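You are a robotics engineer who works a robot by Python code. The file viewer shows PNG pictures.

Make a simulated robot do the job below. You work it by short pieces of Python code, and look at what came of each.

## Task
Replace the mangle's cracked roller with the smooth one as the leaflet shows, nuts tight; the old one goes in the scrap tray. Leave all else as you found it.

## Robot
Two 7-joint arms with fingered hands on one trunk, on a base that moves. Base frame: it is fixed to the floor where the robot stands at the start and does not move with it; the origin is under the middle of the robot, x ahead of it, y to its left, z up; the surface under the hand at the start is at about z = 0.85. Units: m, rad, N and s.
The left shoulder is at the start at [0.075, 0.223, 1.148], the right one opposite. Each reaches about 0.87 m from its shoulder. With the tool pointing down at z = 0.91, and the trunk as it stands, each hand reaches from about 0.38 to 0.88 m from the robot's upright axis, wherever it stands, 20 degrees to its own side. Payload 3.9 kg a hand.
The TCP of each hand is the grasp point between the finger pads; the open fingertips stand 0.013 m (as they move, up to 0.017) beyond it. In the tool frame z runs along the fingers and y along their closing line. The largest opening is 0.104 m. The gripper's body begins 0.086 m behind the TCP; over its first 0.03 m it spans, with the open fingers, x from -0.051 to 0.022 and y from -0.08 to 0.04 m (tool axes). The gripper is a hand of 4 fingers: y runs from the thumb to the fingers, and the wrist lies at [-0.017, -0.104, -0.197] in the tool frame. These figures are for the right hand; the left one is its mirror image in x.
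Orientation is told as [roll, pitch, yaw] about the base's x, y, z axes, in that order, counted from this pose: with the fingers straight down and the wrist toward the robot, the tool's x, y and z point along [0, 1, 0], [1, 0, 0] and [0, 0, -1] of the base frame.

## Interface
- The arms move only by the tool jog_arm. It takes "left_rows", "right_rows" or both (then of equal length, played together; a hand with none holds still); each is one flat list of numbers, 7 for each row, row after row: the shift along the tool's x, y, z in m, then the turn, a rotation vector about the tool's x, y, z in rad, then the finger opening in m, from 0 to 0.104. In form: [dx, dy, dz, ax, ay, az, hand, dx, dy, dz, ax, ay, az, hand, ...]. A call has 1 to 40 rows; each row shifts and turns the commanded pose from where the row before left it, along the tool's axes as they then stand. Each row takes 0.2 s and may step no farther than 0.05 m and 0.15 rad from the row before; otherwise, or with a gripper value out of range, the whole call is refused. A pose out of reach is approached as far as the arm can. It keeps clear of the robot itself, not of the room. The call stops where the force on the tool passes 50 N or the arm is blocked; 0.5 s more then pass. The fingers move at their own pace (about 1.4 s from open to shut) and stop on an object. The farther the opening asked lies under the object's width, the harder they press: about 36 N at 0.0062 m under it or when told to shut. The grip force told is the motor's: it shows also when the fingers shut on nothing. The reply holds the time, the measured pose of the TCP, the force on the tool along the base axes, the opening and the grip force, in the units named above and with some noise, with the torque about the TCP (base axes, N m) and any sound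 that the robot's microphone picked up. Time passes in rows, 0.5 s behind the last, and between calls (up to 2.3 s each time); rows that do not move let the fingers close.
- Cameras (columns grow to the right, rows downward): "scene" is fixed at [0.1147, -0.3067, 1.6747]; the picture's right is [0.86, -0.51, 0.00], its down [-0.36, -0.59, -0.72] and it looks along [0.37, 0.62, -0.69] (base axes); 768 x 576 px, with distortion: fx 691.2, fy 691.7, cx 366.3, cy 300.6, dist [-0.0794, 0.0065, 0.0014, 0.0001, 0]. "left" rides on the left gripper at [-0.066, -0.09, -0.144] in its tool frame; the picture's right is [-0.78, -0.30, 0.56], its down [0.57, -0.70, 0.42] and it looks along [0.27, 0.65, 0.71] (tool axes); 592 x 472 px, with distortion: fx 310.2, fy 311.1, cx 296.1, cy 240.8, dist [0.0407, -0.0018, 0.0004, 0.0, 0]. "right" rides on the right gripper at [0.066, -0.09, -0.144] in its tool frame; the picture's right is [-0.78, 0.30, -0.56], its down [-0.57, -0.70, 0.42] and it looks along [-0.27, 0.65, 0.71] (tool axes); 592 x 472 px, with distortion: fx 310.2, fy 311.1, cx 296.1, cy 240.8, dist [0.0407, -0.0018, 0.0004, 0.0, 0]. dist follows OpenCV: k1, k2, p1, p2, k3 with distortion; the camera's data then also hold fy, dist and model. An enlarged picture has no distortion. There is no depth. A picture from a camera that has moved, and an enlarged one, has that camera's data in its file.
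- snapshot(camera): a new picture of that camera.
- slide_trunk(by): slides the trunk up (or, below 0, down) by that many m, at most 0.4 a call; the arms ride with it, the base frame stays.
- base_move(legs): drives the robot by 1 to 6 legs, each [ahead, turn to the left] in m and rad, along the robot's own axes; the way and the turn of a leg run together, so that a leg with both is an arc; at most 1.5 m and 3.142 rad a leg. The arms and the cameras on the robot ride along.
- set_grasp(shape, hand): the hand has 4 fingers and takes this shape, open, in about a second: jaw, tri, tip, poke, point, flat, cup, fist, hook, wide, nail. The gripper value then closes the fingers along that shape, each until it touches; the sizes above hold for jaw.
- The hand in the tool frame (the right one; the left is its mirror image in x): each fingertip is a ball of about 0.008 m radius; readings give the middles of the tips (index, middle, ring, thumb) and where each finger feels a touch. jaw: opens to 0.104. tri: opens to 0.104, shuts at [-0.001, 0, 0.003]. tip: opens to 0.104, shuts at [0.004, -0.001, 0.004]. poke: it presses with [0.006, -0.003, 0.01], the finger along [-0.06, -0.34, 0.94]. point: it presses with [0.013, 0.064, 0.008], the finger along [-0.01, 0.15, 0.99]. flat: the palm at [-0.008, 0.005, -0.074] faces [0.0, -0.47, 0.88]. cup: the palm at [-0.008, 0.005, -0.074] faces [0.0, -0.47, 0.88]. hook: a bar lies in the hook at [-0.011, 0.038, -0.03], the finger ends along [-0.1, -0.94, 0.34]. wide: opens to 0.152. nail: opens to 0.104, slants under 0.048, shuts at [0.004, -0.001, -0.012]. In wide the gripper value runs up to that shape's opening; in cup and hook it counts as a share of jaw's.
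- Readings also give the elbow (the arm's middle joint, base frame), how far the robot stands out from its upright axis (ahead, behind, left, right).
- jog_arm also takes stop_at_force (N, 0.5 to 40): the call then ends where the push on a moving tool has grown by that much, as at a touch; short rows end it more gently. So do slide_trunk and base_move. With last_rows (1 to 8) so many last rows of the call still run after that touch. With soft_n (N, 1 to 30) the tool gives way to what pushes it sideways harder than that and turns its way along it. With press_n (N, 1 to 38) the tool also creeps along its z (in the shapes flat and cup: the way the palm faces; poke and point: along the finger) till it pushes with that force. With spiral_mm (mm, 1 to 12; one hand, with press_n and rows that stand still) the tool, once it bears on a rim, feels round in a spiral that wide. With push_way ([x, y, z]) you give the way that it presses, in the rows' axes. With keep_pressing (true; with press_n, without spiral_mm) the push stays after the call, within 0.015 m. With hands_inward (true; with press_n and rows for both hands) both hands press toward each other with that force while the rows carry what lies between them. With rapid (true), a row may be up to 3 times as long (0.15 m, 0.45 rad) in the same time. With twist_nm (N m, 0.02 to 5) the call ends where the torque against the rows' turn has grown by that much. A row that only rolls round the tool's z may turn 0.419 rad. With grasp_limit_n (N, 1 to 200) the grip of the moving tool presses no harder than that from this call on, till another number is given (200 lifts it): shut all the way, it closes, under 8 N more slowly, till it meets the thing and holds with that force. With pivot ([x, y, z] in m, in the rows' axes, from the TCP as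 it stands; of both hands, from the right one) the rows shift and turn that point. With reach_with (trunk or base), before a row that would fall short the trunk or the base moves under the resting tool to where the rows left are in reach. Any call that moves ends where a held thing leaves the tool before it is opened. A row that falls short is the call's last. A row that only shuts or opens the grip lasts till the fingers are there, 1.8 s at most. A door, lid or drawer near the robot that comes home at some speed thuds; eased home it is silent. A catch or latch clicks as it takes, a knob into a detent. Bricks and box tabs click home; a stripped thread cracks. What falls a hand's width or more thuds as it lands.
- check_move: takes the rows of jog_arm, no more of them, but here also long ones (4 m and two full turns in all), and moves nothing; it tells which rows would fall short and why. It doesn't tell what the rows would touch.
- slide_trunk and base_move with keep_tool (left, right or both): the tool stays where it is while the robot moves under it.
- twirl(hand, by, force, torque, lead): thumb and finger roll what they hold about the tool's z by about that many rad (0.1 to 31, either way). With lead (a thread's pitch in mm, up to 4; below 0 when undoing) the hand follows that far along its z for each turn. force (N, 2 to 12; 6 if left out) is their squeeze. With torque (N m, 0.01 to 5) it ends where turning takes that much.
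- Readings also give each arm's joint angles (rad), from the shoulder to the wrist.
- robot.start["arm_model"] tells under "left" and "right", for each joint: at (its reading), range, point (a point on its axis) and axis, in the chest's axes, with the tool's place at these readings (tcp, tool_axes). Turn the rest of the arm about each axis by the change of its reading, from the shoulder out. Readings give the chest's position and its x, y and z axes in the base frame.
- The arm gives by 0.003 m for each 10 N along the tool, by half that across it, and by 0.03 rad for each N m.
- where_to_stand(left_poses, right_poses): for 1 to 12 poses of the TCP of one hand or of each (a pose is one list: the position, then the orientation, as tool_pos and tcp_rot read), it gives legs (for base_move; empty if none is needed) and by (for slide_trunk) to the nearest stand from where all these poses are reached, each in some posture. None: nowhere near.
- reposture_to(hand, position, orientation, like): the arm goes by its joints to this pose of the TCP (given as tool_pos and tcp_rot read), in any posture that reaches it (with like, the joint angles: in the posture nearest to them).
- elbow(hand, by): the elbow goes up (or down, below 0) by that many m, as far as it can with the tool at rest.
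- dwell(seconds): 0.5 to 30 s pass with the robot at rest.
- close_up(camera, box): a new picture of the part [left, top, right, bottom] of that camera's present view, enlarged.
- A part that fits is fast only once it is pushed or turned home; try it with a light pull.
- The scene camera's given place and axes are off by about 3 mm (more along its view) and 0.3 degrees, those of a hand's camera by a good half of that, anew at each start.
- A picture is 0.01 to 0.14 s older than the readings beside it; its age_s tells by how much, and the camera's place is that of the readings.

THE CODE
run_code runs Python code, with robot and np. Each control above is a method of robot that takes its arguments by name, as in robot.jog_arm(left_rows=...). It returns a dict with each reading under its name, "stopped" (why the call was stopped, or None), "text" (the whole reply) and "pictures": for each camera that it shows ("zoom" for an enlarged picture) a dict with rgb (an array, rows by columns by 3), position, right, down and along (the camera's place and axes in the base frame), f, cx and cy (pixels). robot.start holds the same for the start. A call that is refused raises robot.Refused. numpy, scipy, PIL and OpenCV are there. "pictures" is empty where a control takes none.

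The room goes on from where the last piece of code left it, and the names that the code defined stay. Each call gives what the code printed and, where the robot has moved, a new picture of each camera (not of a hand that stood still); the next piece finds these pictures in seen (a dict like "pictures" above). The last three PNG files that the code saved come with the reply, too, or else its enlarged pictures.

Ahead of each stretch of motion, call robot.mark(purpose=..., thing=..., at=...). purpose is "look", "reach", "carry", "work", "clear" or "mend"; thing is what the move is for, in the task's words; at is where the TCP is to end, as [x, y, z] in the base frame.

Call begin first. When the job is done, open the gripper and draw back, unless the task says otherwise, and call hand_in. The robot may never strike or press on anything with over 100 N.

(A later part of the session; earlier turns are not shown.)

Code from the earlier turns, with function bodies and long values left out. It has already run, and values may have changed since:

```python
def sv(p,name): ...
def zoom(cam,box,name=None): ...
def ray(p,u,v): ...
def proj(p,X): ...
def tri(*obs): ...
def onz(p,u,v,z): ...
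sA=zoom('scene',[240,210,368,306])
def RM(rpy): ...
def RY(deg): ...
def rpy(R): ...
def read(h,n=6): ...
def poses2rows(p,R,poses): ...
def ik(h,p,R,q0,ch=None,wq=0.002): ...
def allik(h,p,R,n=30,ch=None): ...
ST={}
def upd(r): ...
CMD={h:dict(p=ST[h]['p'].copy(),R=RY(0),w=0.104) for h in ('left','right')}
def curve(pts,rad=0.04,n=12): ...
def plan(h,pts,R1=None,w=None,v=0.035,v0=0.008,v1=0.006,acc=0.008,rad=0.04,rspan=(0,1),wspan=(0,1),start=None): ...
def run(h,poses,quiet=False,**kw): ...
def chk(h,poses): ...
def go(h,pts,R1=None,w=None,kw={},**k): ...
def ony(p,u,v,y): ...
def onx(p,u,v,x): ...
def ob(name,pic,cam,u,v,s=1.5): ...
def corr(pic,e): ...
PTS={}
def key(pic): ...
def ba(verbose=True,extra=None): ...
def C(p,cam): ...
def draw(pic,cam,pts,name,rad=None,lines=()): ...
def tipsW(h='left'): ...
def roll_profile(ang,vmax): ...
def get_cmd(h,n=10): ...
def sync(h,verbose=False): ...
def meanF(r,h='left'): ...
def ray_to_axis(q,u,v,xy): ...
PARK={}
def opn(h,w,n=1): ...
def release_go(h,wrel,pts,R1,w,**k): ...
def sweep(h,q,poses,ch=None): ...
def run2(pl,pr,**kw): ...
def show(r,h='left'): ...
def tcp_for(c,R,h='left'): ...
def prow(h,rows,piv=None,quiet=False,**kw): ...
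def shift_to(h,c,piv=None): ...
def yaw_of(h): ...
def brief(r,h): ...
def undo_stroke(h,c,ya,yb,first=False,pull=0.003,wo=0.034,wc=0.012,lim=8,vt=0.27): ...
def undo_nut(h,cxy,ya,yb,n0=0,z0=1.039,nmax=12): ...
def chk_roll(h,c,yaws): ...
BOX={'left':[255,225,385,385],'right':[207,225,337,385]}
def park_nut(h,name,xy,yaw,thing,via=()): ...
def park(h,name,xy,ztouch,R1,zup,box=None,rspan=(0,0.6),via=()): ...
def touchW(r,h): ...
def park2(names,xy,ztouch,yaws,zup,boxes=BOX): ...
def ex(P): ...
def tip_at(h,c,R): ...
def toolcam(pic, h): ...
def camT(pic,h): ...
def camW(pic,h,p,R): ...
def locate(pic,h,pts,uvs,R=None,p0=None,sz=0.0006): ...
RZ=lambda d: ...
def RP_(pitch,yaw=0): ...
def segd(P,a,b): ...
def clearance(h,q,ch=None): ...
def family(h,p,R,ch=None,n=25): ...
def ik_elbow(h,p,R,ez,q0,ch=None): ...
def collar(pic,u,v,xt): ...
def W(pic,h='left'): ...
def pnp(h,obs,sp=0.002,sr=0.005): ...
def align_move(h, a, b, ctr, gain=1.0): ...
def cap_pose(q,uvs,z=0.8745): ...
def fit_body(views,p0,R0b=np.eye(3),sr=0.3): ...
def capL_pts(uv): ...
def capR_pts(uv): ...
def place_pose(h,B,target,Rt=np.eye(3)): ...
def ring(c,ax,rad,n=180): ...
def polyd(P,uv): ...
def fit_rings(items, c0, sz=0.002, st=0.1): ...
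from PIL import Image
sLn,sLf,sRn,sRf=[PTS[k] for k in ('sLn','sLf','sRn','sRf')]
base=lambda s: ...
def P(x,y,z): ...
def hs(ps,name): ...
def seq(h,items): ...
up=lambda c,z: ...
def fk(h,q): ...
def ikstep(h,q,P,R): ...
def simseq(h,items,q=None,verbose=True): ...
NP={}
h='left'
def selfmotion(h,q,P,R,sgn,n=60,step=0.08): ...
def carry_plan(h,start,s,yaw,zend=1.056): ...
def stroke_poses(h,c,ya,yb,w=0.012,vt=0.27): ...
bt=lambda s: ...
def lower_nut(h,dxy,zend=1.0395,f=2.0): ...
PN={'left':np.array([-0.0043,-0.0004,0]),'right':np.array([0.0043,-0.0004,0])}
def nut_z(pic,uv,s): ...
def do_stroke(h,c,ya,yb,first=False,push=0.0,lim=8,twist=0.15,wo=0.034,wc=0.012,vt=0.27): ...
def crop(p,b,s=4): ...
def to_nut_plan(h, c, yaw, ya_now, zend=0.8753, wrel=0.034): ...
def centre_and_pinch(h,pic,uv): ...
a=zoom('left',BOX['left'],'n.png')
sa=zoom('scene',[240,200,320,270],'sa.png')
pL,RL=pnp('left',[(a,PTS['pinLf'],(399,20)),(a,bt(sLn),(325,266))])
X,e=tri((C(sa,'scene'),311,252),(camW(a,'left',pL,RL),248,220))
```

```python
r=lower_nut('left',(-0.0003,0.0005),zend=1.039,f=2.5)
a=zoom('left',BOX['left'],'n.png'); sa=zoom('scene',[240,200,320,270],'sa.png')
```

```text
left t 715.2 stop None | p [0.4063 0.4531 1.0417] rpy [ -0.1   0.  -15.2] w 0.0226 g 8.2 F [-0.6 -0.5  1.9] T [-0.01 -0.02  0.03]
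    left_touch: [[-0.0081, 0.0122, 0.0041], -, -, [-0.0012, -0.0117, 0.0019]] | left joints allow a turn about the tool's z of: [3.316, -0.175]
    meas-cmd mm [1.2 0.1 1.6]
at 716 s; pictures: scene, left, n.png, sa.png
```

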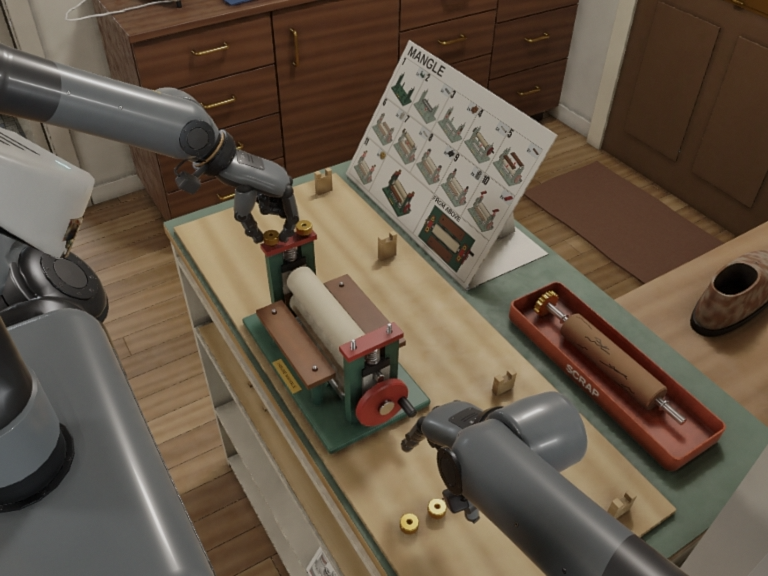

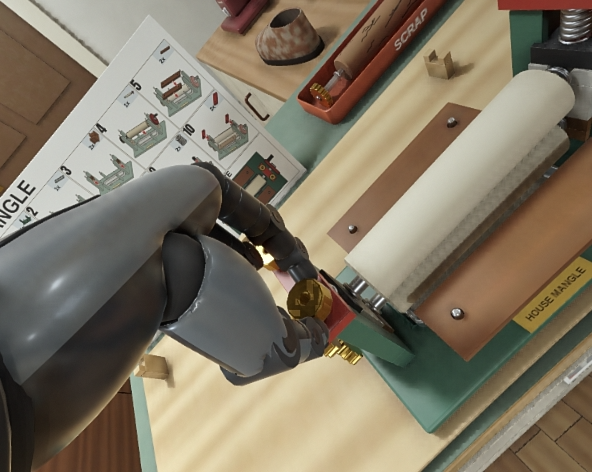

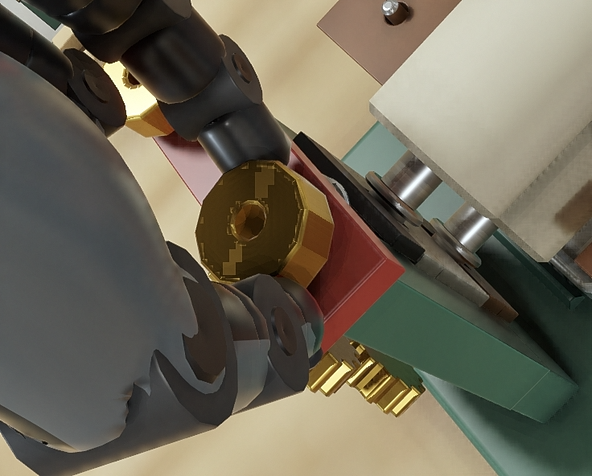

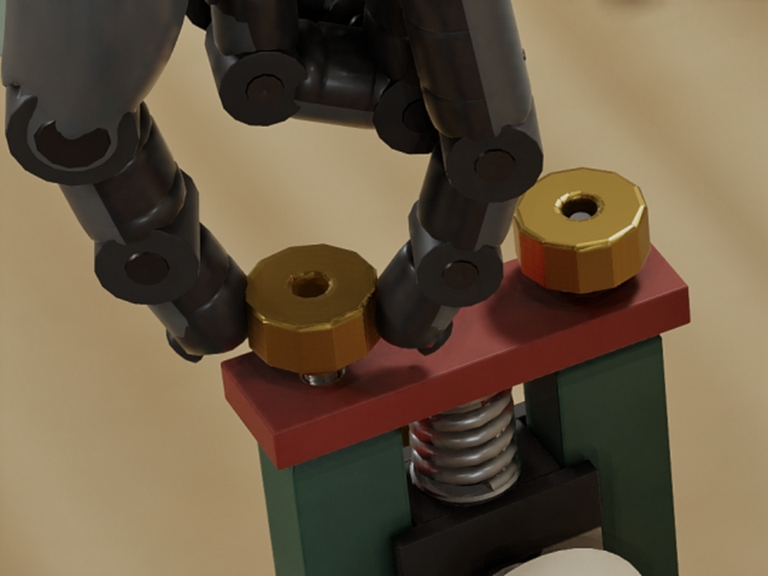

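```python
print(nut_z(sa,(309,286),sLn)); SA0=sa
cN=CMD[h]['p']+CMD[h]['R']@PN[h]; print(cN); cxy=cN[:2].copy()
robot.mark(purpose='work',thing='nut',at=[float(x) for x in CMD[h]['p']])
def run_down(h,cxy,turns,n,ya,yb,first=False,push=0.0):
    for k in range(n):
        r=do_stroke(h,[*cxy,max(1.0382,1.0412-0.001*turns)],ya,yb,first=(first and k==0),push=push)
        turns+=(ya-yb)/360; F=meanF(r,h)
        if r['stopped'] or np.linalg.norm(F[:2])>7 or abs(ST[h]['T'][2])>0.1: print('halt',r['stopped']); break
        cxy+=np.clip(F[:2]*0.00006,-0.0003,0.0003)
    print('turns',round(turns,2),cxy); return turns,r
turns,r=run_down(h,cxy,0,3,-15,-180,first=True,push=0.0006)
a=zoom('left',BOX['left'],'n.png'); sa=zoom('scene',[240,200,320,270]); hs([SA0,sa],'sa.png')
```

```text
(np.float64(1.044), 0.0006)
[0.4036 0.449  1.0401]
t 718.7 None F [ 0.87 -0.31  0.16] T [-0.01  0.05  0.04] w 0.0227 pinch [0.4049 0.4486 1.0413] yaw 180.0 [[-0.0082, 0.0104, 0.0043], None, None, [-0.0007, -0.0119, 0.0022]] []
t 727.0 None F [ 0.5  -1.8   0.14] T [-0.01  0.    0.03] w 0.0221 pinch [0.4048 0.4484 1.0413] yaw -180.0 [[-0.0067, 0.0118, 0.0042], None, None, [-0.0013, -0.0118, 0.0019]] []
t 735.2 None F [-0.21 -0.88 -0.04] T [-0.02  0.01 -0.02] w 0.0221 pinch [0.4042 0.4486 1.0391] yaw 180.0 [[-0.0077, 0.0122, 0.0037], None, None, [-0.0007, -0.0121, 0.0037]] []
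turns 1.38 [0.4037 0.4488]
at 736 s; pictures: scene, left, n.png, sa.png
```

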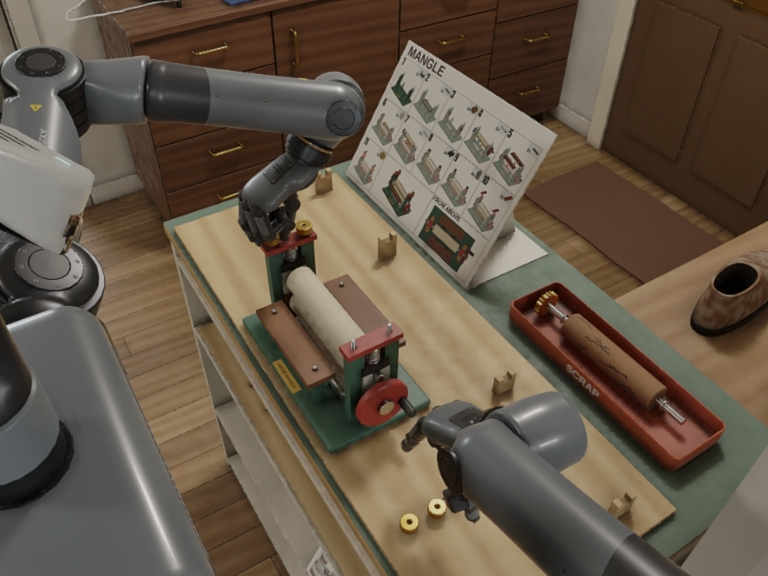

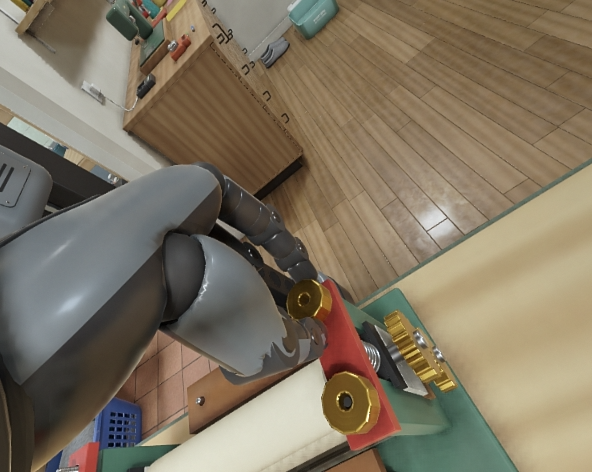

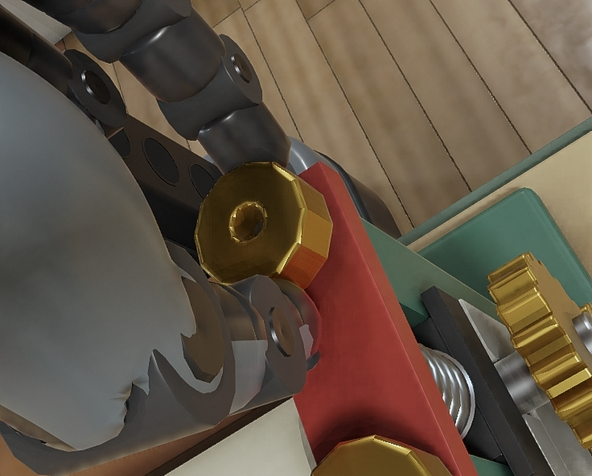

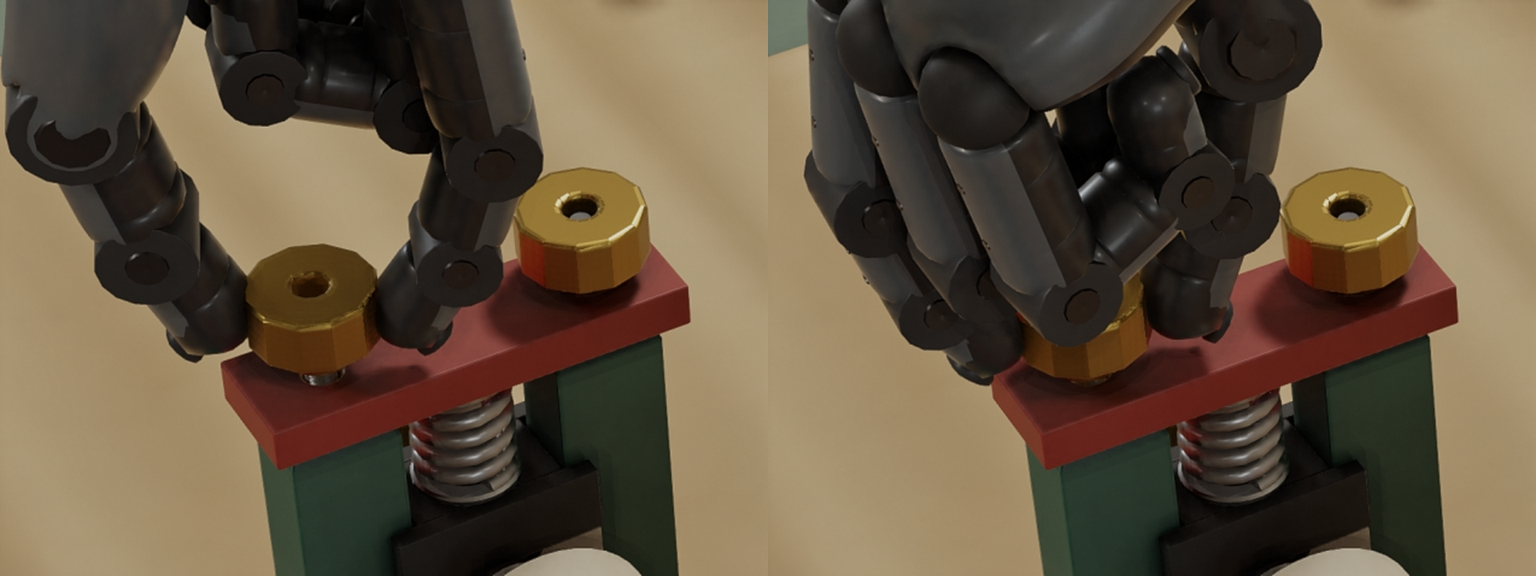

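```python
turns,r=run_down(h,cxy,turns,6,-15,-180)
now=zoom('scene',[240,210,368,306]); bxn=(115,120,285,270); Image.fromarray(np.hstack([crop(sA,bxn),crop(now,bxn)])).save('cmp.png')
```

```text
t 745.6 None F [-0.61 -0.92 -0.09] T [-0.02  0.01 -0.02] w 0.0216 pinch [0.404  0.4471 1.0393] yaw 180.0 [[-0.0068, 0.0103, 0.0043], None, None, [-0.002, -0.0111, 0.0021]] []
t 753.6 None F [-0.83 -0.51 -0.02] T [0.   0.03 0.07] w 0.0206 pinch [0.4049 0.4497 1.0388] yaw 180.0 [[-0.006, 0.0122, 0.0029], None, None, [-0.0019, -0.0123, 0.0016]] []
t 761.6 None F [0.   1.08 0.14] T [ 0.01 -0.03  0.03] w 0.0195 pinch [0.4045 0.4493 1.0384] yaw -180.0 [[-0.0076, 0.0104, 0.0038], None, None, [0.0003, -0.0123, 0.0026]] []
t 770.0 None F [1.2  0.06 0.56] T [ 0.03 -0.01  0.02] w 0.0208 pinch [0.4044 0.4478 1.039 ] yaw -180.0 [[-0.0065, 0.0106, 0.0041], None, None, [-0.0019, -0.0126, 0.0027]] []
t 778.2 None F [-0.99  0.23  0.01] T [ 0.   -0.01  0.02] w 0.0198 pinch [0.4045 0.4482 1.0386] yaw -180.0 [[-0.0083, 0.0113, 0.0045], None, None, [0.0, -0.0127, 0.0038]] []
t 786.2 None F [-0.27 -0.28 -0.12] T [ 0.   -0.01  0.02] w 0.0209 pinch [0.4055 0.4487 1.0381] yaw 180.0 [[-0.007, 0.011, 0.0035], None, None, [-0.0013, -0.0119, 0.0015]] []
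turns 4.12 [0.4036 0.4488]
at 787 s; pictures: scene, cmp.png
```

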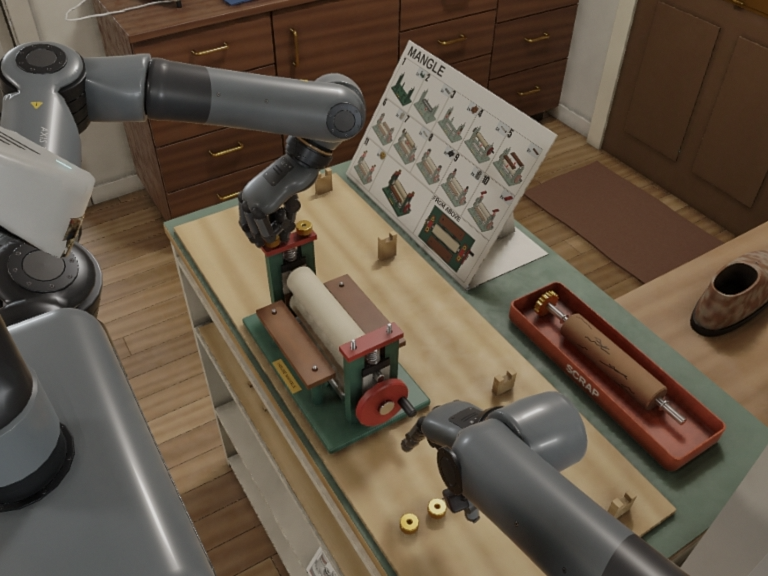

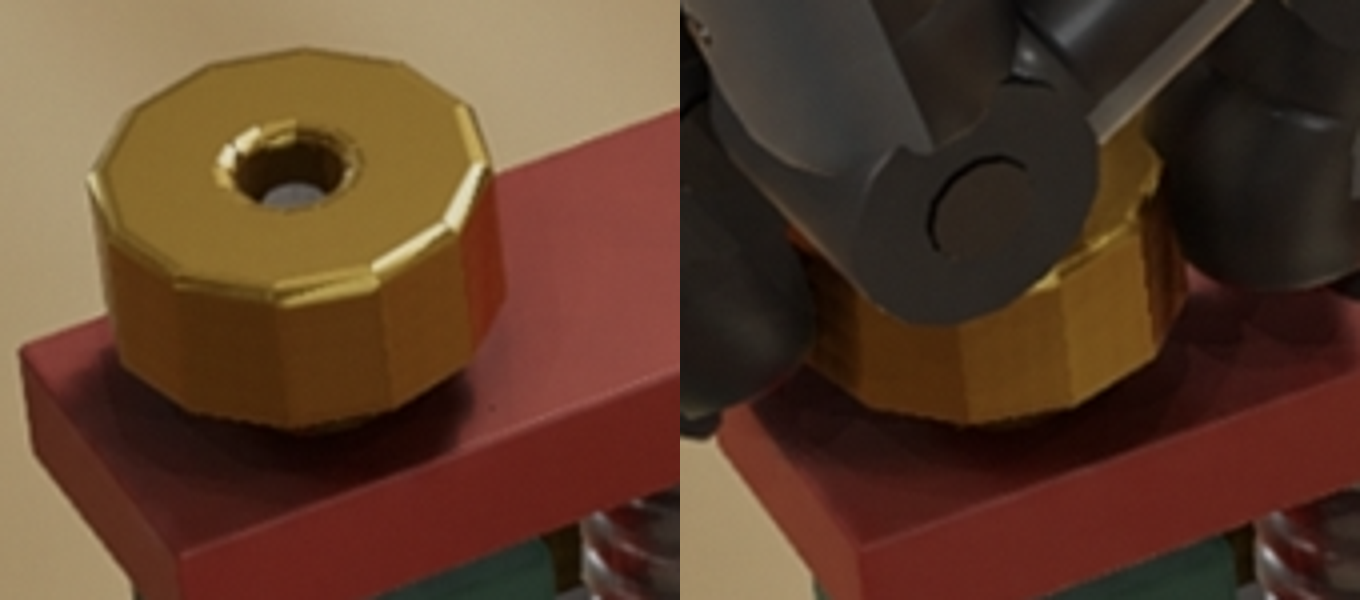

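```python
r=do_stroke(h,[*cxy,1.0382],-45,-185,lim=20,twist=0.19,vt=0.10)
print([l for l in r['text'].split('\n') if 'stop' in l or 'sound' in l or 'hear' in l],yaw_of(h),CMD[h]['p'])
now=zoom('scene',[240,210,368,306]); Image.fromarray(np.hstack([crop(sA,bxn),crop(now,bxn)])).save('cmp.png')
a=zoom('left',BOX['left'],'n.png')
```

```text
Traceback (most recent call last):
  File "code156", line 1, in <module>
    r=do_stroke(h,[*cxy,1.0382],-45,-185,lim=20,twist=0.19,vt=0.10)
  File "code143", line 9, in do_stroke
    assert len(rows)<=40,len(rows)
           ^^^^^^^^^^^^^
AssertionError: 41
at 787 s; pictures: none, as the robot has not moved
```

```python
r=do_stroke(h,[*cxy,1.0382],-45,-185,lim=20,twist=0.19,vt=0.108)
print([l for l in r['text'].split('\n') if 'stop' in l or 'sound' in l or 'hear' in l],yaw_of(h),CMD[h]['p'])
now=zoom('scene',[240,210,368,306]); Image.fromarray(np.hstack([crop(sA,bxn),crop(now,bxn)])).save('cmp.png')
a=zoom('left',BOX['left'],'n.png')
```

```text
t 797.1 stopped in row 27 (left hand): the torque grew by the amount asked; the commanded pose is now the measured one F [-1.3 -0.1  0.5] T [-0.05 -0.02  0.21] w 0.0209 pinch [0.4038 0.4496 1.0375] yaw -121.0 [[-0.0082, 0.011, 0.0038], None, None, [-0.0016, -0.0113, 0.0014]] []
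['stopped in row 27 (left hand): the torque grew by the amount asked; the commanded pose is now the measured one'] -120.81378870293493 [0.407  0.4463 1.0378]
at 799 s; pictures: scene, left, cmp.png, n.png
```

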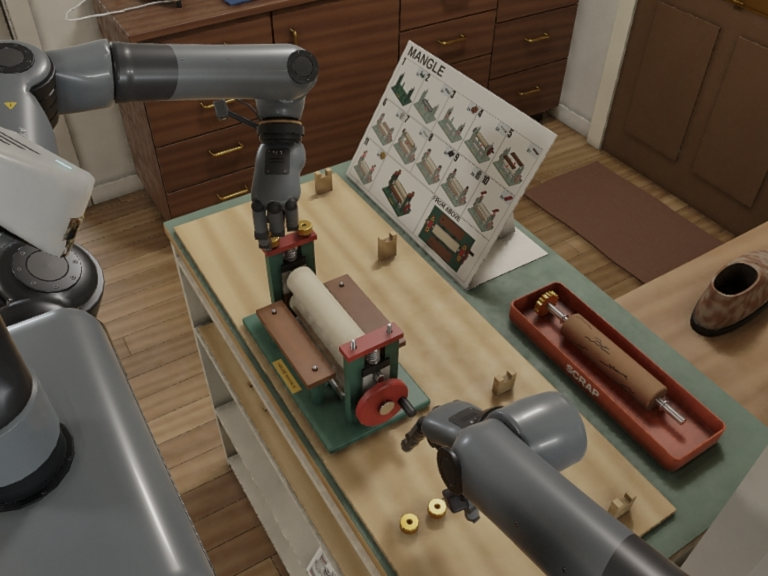

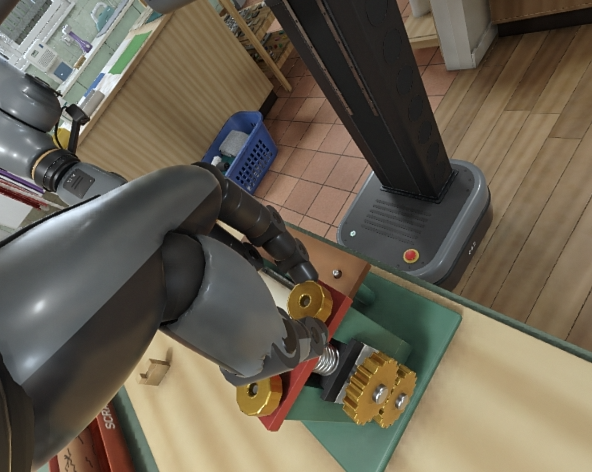

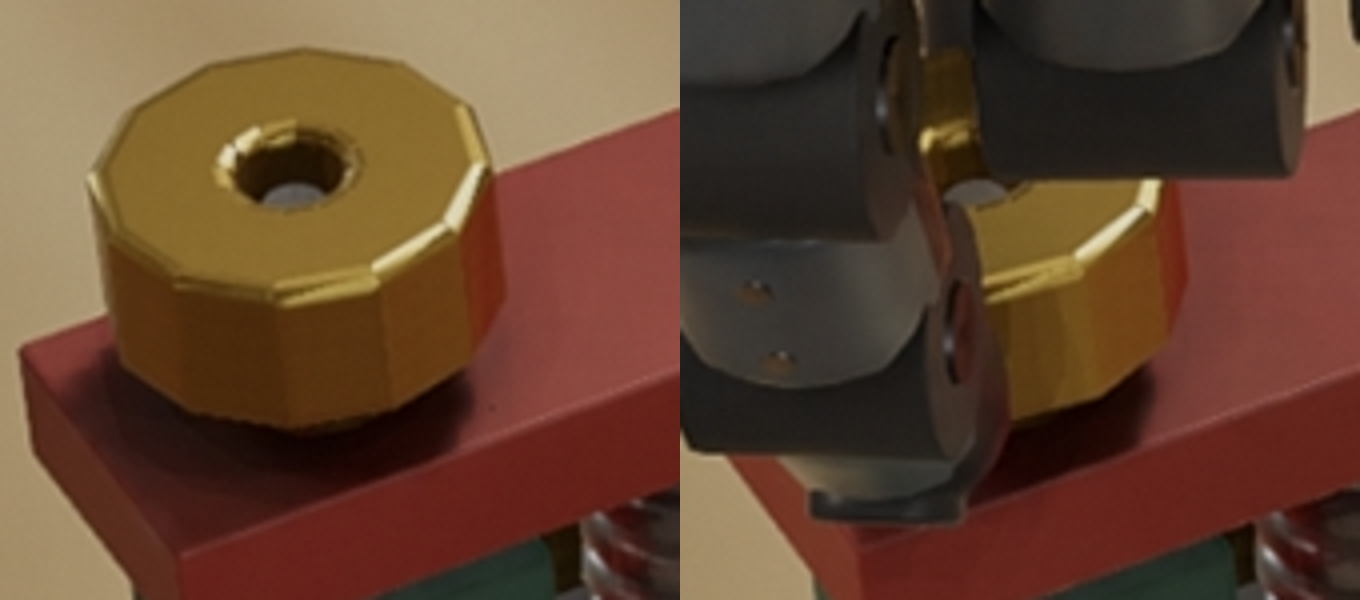

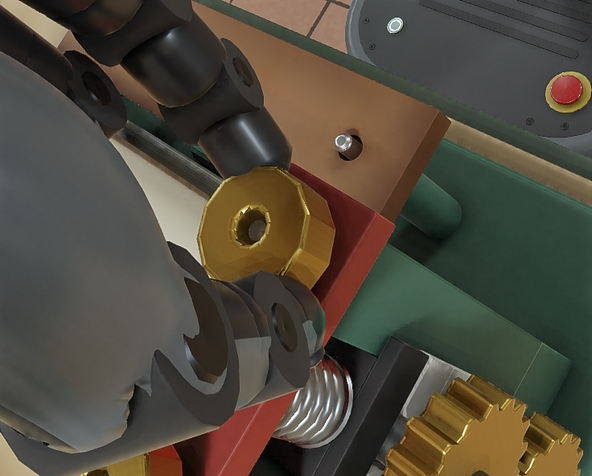

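```python
def snug(h,deg=13,twist=0.1):
    n=5; rows=[[0,0,0,0,0,np.radians(deg)/n,0.012]]*n+[[0,0,0,0,0,0,0.012]]*2
    t=robot.check_move(**{h+'_rows':[float(x) for row in rows for x in row]},pivot=[float(x) for x in PN[h]])['text']
    if 'every row is in reach' not in t: print(t); raise RuntimeError('reach')
    r=prow(h,rows,PN[h],quiet=True,grasp_limit_n=20,twist_nm=twist); sync(h); brief(r,h); return r
a0=a
r=snug(h)
now=zoom('scene',[240,210,368,306]); Image.fromarray(np.hstack([crop(sA,bxn),crop(now,bxn)])).save('cmp.png')
a=zoom('left',BOX['left']); hs([a0,a],'n.png')
```

```text
t 803.1 None F [-3.65  4.06  0.36] T [-0.01  0.03  0.13] w 0.02 pinch [0.4023 0.4513 1.0379] yaw -134.0 [[-0.006, 0.0107, 0.0043], None, None, [0.0018, -0.0125, 0.0024]] []
at 804 s; pictures: scene, left, cmp.png, n.png
```

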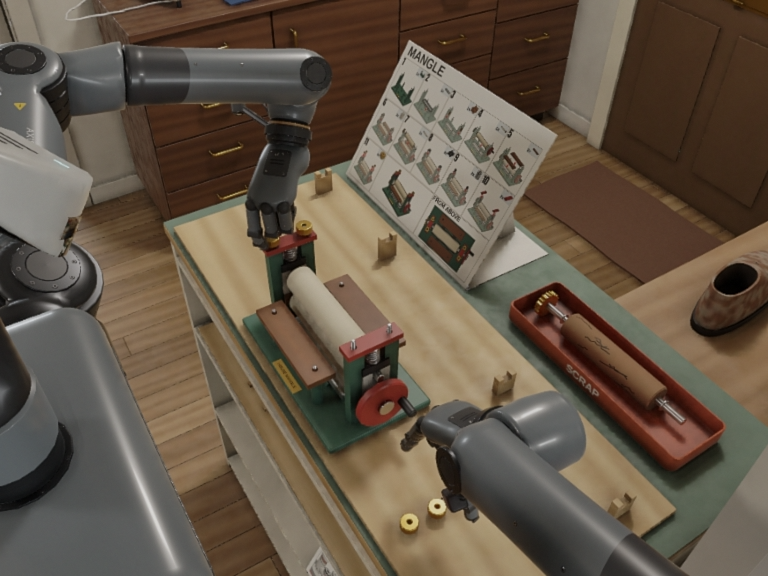

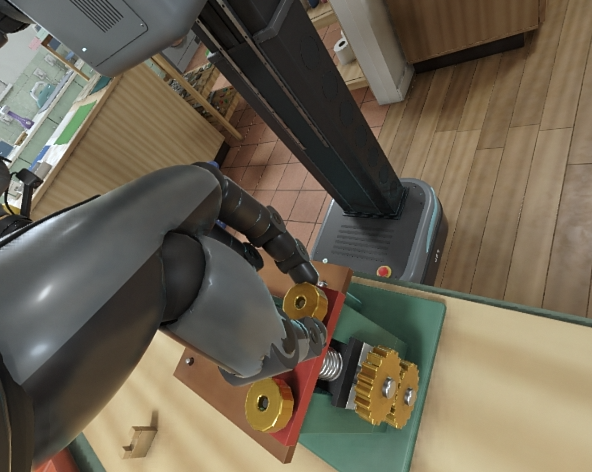

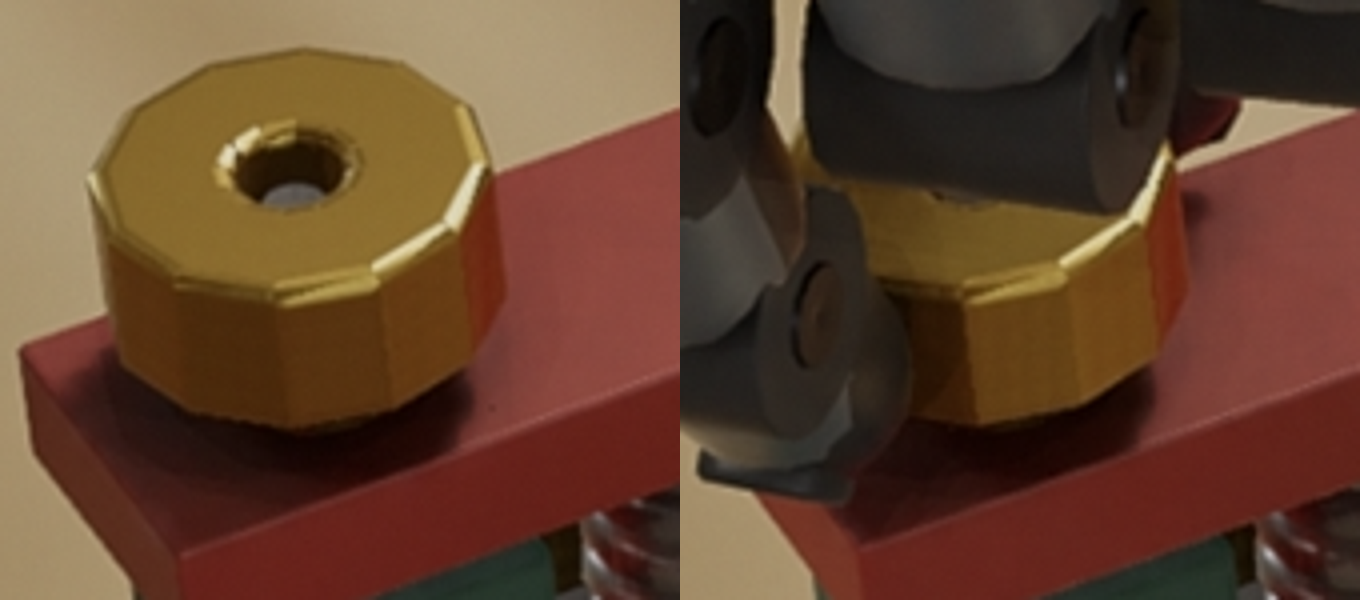

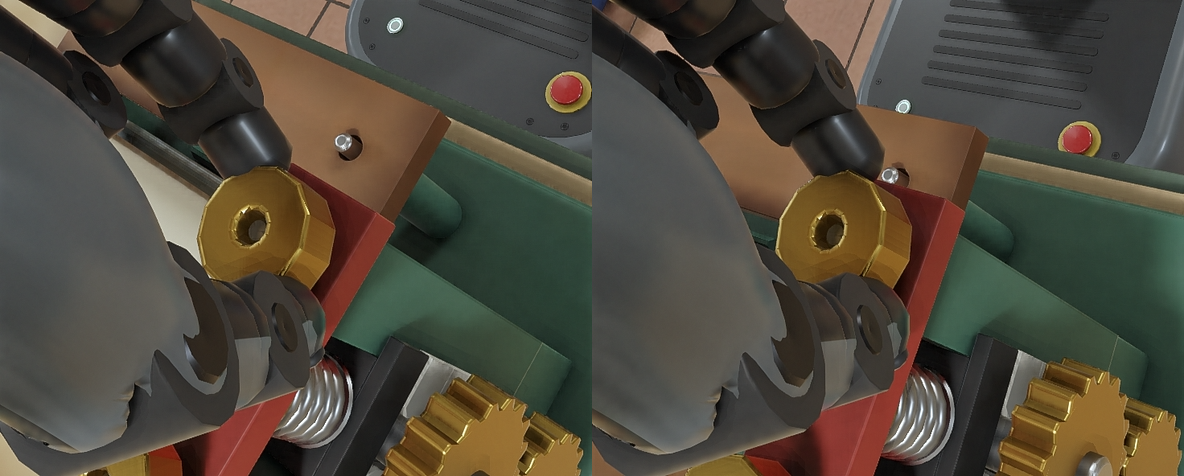

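```python
h='left'
tgt=np.array([0.42,0.55,1.12]); Rt=RY(-79)
full=robot.snapshot(camera='left')['pictures']['left']
print(proj(camW(full,'left',tgt,Rt),[sRn,sRf,sLn,sLf]))
robot.mark(purpose='clear',thing='nut',at=[float(x) for x in tgt])
p=CMD[h]['p']
r=release_go(h,0.034,[[p[0],p[1],1.10],tgt],Rt,0.06,v0=0.006,acc=0.006,rad=0.03,rspan=(0.2,1),wspan=(0.4,1)); sync(h,True)
now=zoom('scene',[240,210,368,306]); bxa=(110,40,490,270); Image.fromarray(np.vstack([crop(sA,bxa,3),crop(now,bxa,3)])).save('cmp.png')
```

```text
[[306.2063  89.3248]
 [275.1512 112.5886]
 [347.7136 223.6935]
 [300.2056 248.0346]]
left t 810.6 stop None | p [0.4206 0.5519 1.119 ] rpy [  0.1   0.  -78.9] w 0.0573 g 0.1 F [-0.6 -0.6  0.1] T [ 0.    0.   -0.01]
    left joints allow a turn about the tool's z of: [0.698, -4.538]
    meas-cmd mm [ 0.6  1.9 -1. ]
cmd [0.4201 0.5501 1.12  ] [  0.     0.01 -79.  ] rms 0.00025
at 811 s; pictures: scene, left, cmp.png
```

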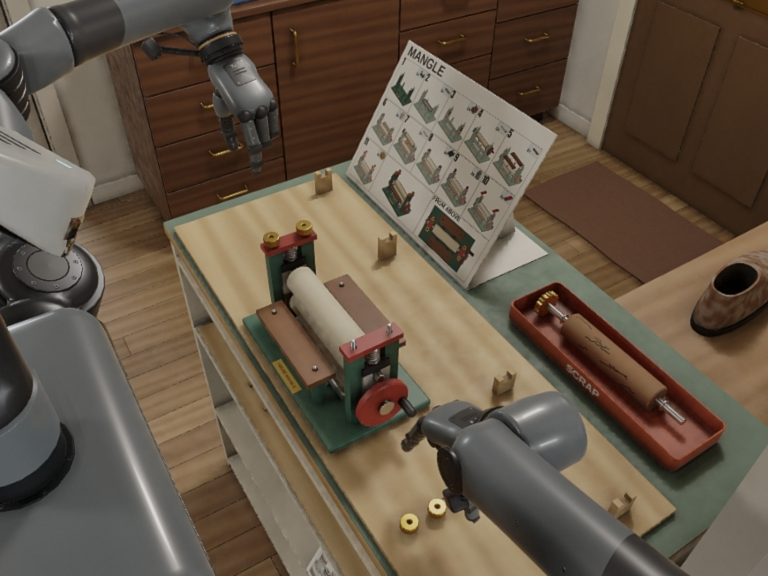

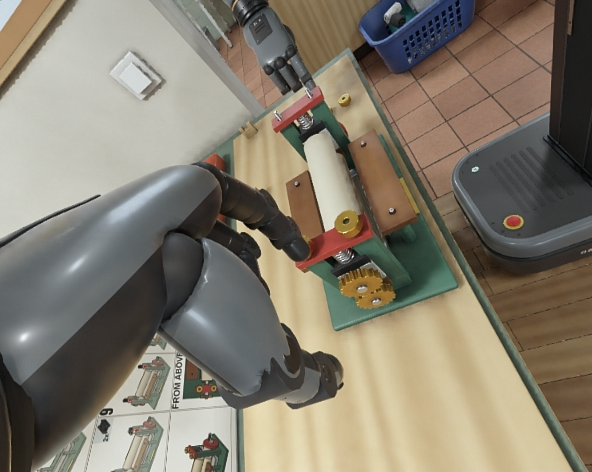

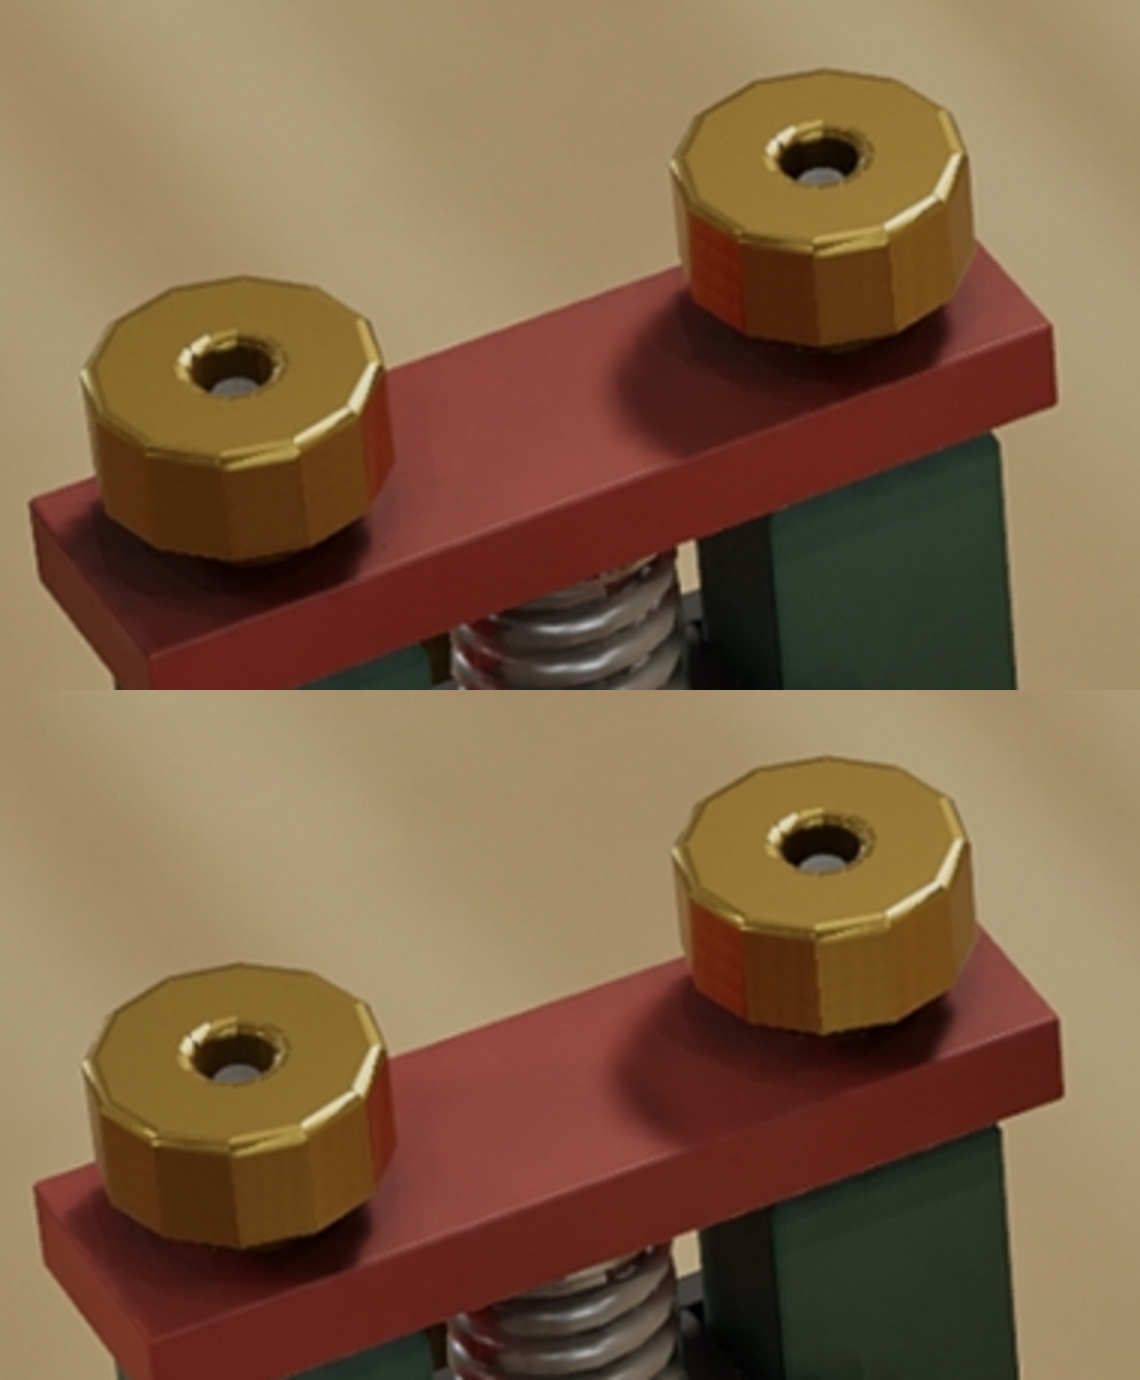

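```python
h='right'; sync(h,True); CMD[h]['w']=0.104
c=np.array([*NP['Rf'][0][:2],0.8753]); c[1]+=0.0005; R=RY(90)
robot.mark(purpose='reach',thing='nut',at=[float(x) for x in tcp_for(c,R,h)])
st=dict(CMD[h]); st['w']=0.037
ps=plan(h,[tcp_for(c,R,h)],R,0.037,start=st,v=0.016,v0=0.003,v1=0.003,acc=0.003)
if chk(h,ps):
    r=run(h,ps); a=zoom('right',BOX['right']); hs([a,PARK['nRf']['pic']],'n.png')
```

```text
cmd [0.4264 0.035  0.9451] [ 0.12 -0.08 89.95] rms 0.00025
8 rows: every row is in reach
right fingertips at the last pose, as now bent (base frame): [[0.416, 0.093, 0.872], [0.439, 0.031, 0.921], [0.458, 0.028, 0.929], [0.428, -0.025, 0.874]]
right t 815.8 stop None | p [0.427  0.0339 0.8746] rpy [ 0.1 -0.2 89.9] w 0.0362 g 0.0 F [ 0.9 -0.1 -0.5] T [ 0.01 -0.01  0.01]
    right joints allow a turn about the tool's z of: [2.094, 0.0]
    meas-cmd mm [-1.2 -0.4 -0.7]
at 816 s; pictures: scene, right, n.png
```

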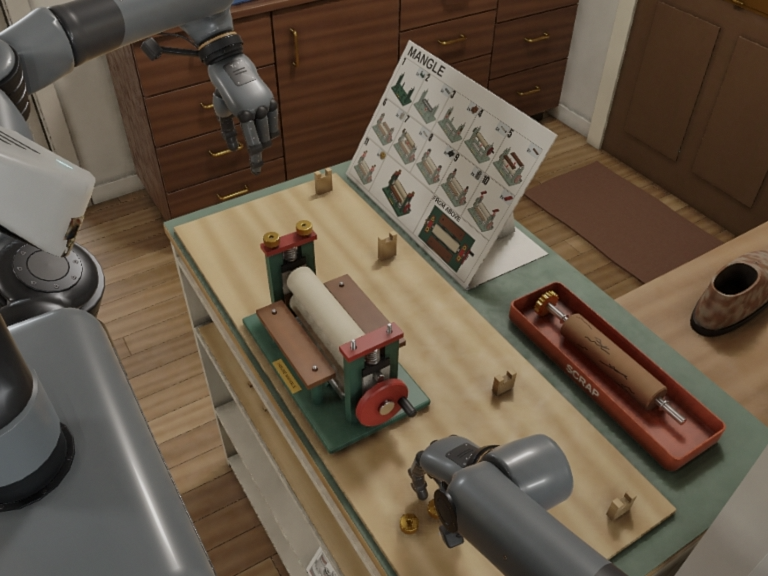

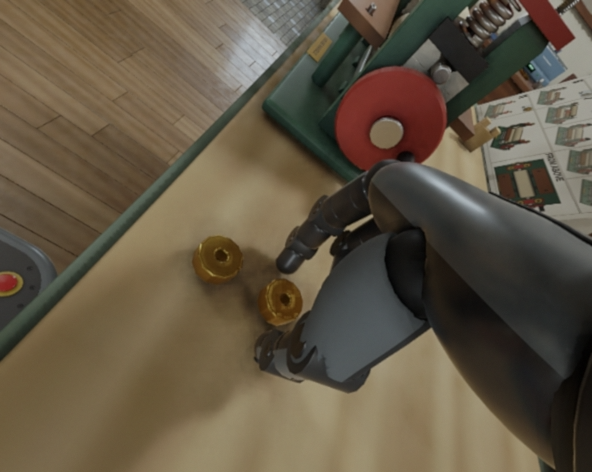

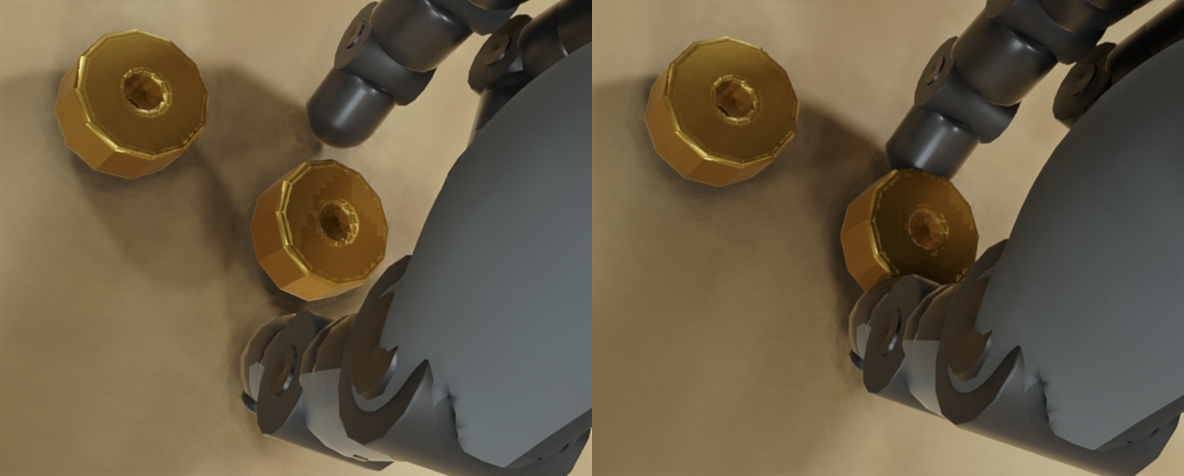

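```python
robot.mark(purpose='carry',thing='nut',at=[float(x) for x in tcp_for(up(sRf,1.042),RY(160),h)])
ps=centre_and_pinch(h,a,(338,222))
r=run(h,ps,grasp_limit_n=8); a0=zoom('right',BOX['right'])
for ya,yb in ((160,-10),(165,-15),(175,-35)):
    ps1=carry_plan(h,CMD[h],sRf,ya); ps2=stroke_poses(h,up(sRf,1.042),ya,yb,vt=0.38); ps3=stroke_poses(h,up(sRf,1.042),yb,ya,vt=0.41)
    print(ya,yb,len(ps1),len(ps2),len(ps3),robot.check_move(right_rows=poses2rows(CMD[h]['p'],CMD[h]['R'],(ps1+ps2+ps3)[:40]))['text'].split('\nright finger')[0][:250])
sv(a0,'n.png')
```

```text
shift mm [-0.4 -0.8  0. ]
right t 817.2 stop None | p [0.4271 0.0337 0.8746] rpy [ 0.  -0.2 89.9] w 0.0203 g 7.7 F [-0.1 -0.1  0. ] T [ 0.03  0.02 -0.02]
    right_touch: [[0.0067, 0.0108, 0.0041], -, -, [0.0017, -0.0133, 0.0032]] | right joints allow a turn about the tool's z of: [2.094, 0.0]
    meas-cmd mm [-1.4  0.2 -0.7]
160 -10 17 10 10 every row is in reach
165 -15 18 11 10 every row is in reach
175 -35 19 12 11 right hand would fall short: row 17, 18, 19 (row 17: the arm would meet the robot's body; short by 0.017 m and 0.0 rad; another posture of the arm reaches the last pose; with reach_with the robot looks for a place from which the rows are in reach)
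at 817 s; pictures: scene, right, n.png
```

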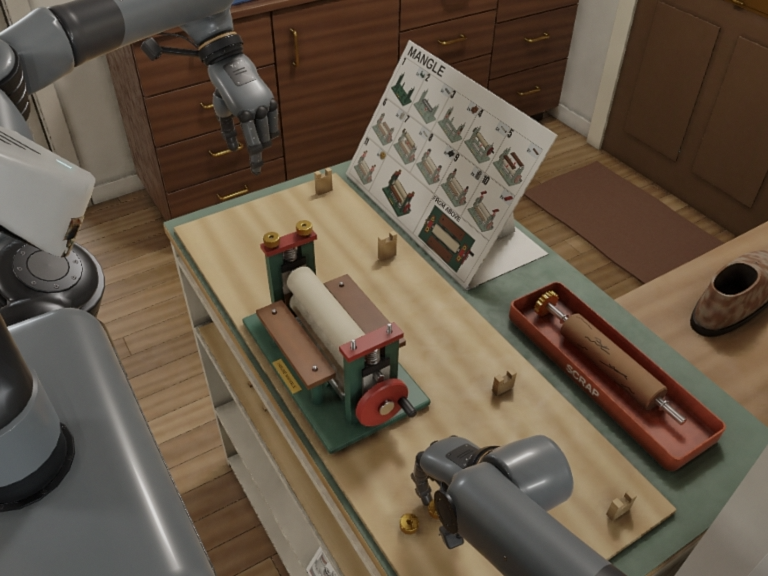

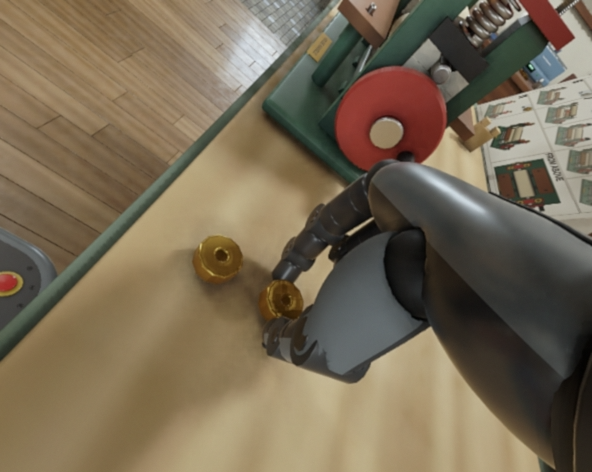

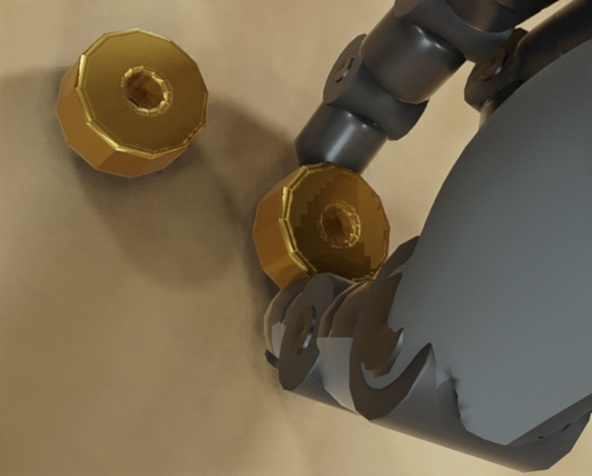

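```python
ps1=carry_plan(h,CMD[h],sRf,155); ps2=stroke_poses(h,up(sRf,1.042),155,-25,vt=0.38); ps3=stroke_poses(h,up(sRf,1.042),-25,155,vt=0.41)
robot.mark(purpose='carry',thing='nut',at=[float(x) for x in tcp_for(up(sRf,1.042),RY(155),h)])
if chk(h,ps1+ps2+ps3):
    r=run(h,ps1); sync(h,True)
    a=zoom('right',BOX['right'],'n.png'); sb=zoom('scene',[340,295,420,365],'sb.png'); xl=zoom('left',[245,70,325,134],'xl.png')
```

```text
38 rows: every row is in reach
right fingertips at the last pose, as now bent (base frame): [[0.441, 0.213, 1.038], [0.466, 0.222, 1.094], [0.478, 0.238, 1.102], [0.476, 0.206, 1.039]]
right t 821.0 stop None | p [0.4591 0.2139 1.0555] rpy [  0.3   0.1 155.1] w 0.0198 g 7.8 F [ 0.   0.5 -0.9] T [ 0.01  0.01 -0.04]
    right_touch: [[0.0062, 0.0099, 0.0041], -, -, [0.0011, -0.0127, 0.0033]] | right joints allow a turn about the tool's z of: [1.396, -0.175]
    meas-cmd mm [ 0.3  0.8 -0.5]
cmd [0.4589 0.2133 1.0557] [  0.01  -0.01 155.02] rms 0.00024
at 821 s; pictures: scene, right, n.png, sb.png, xl.png
```

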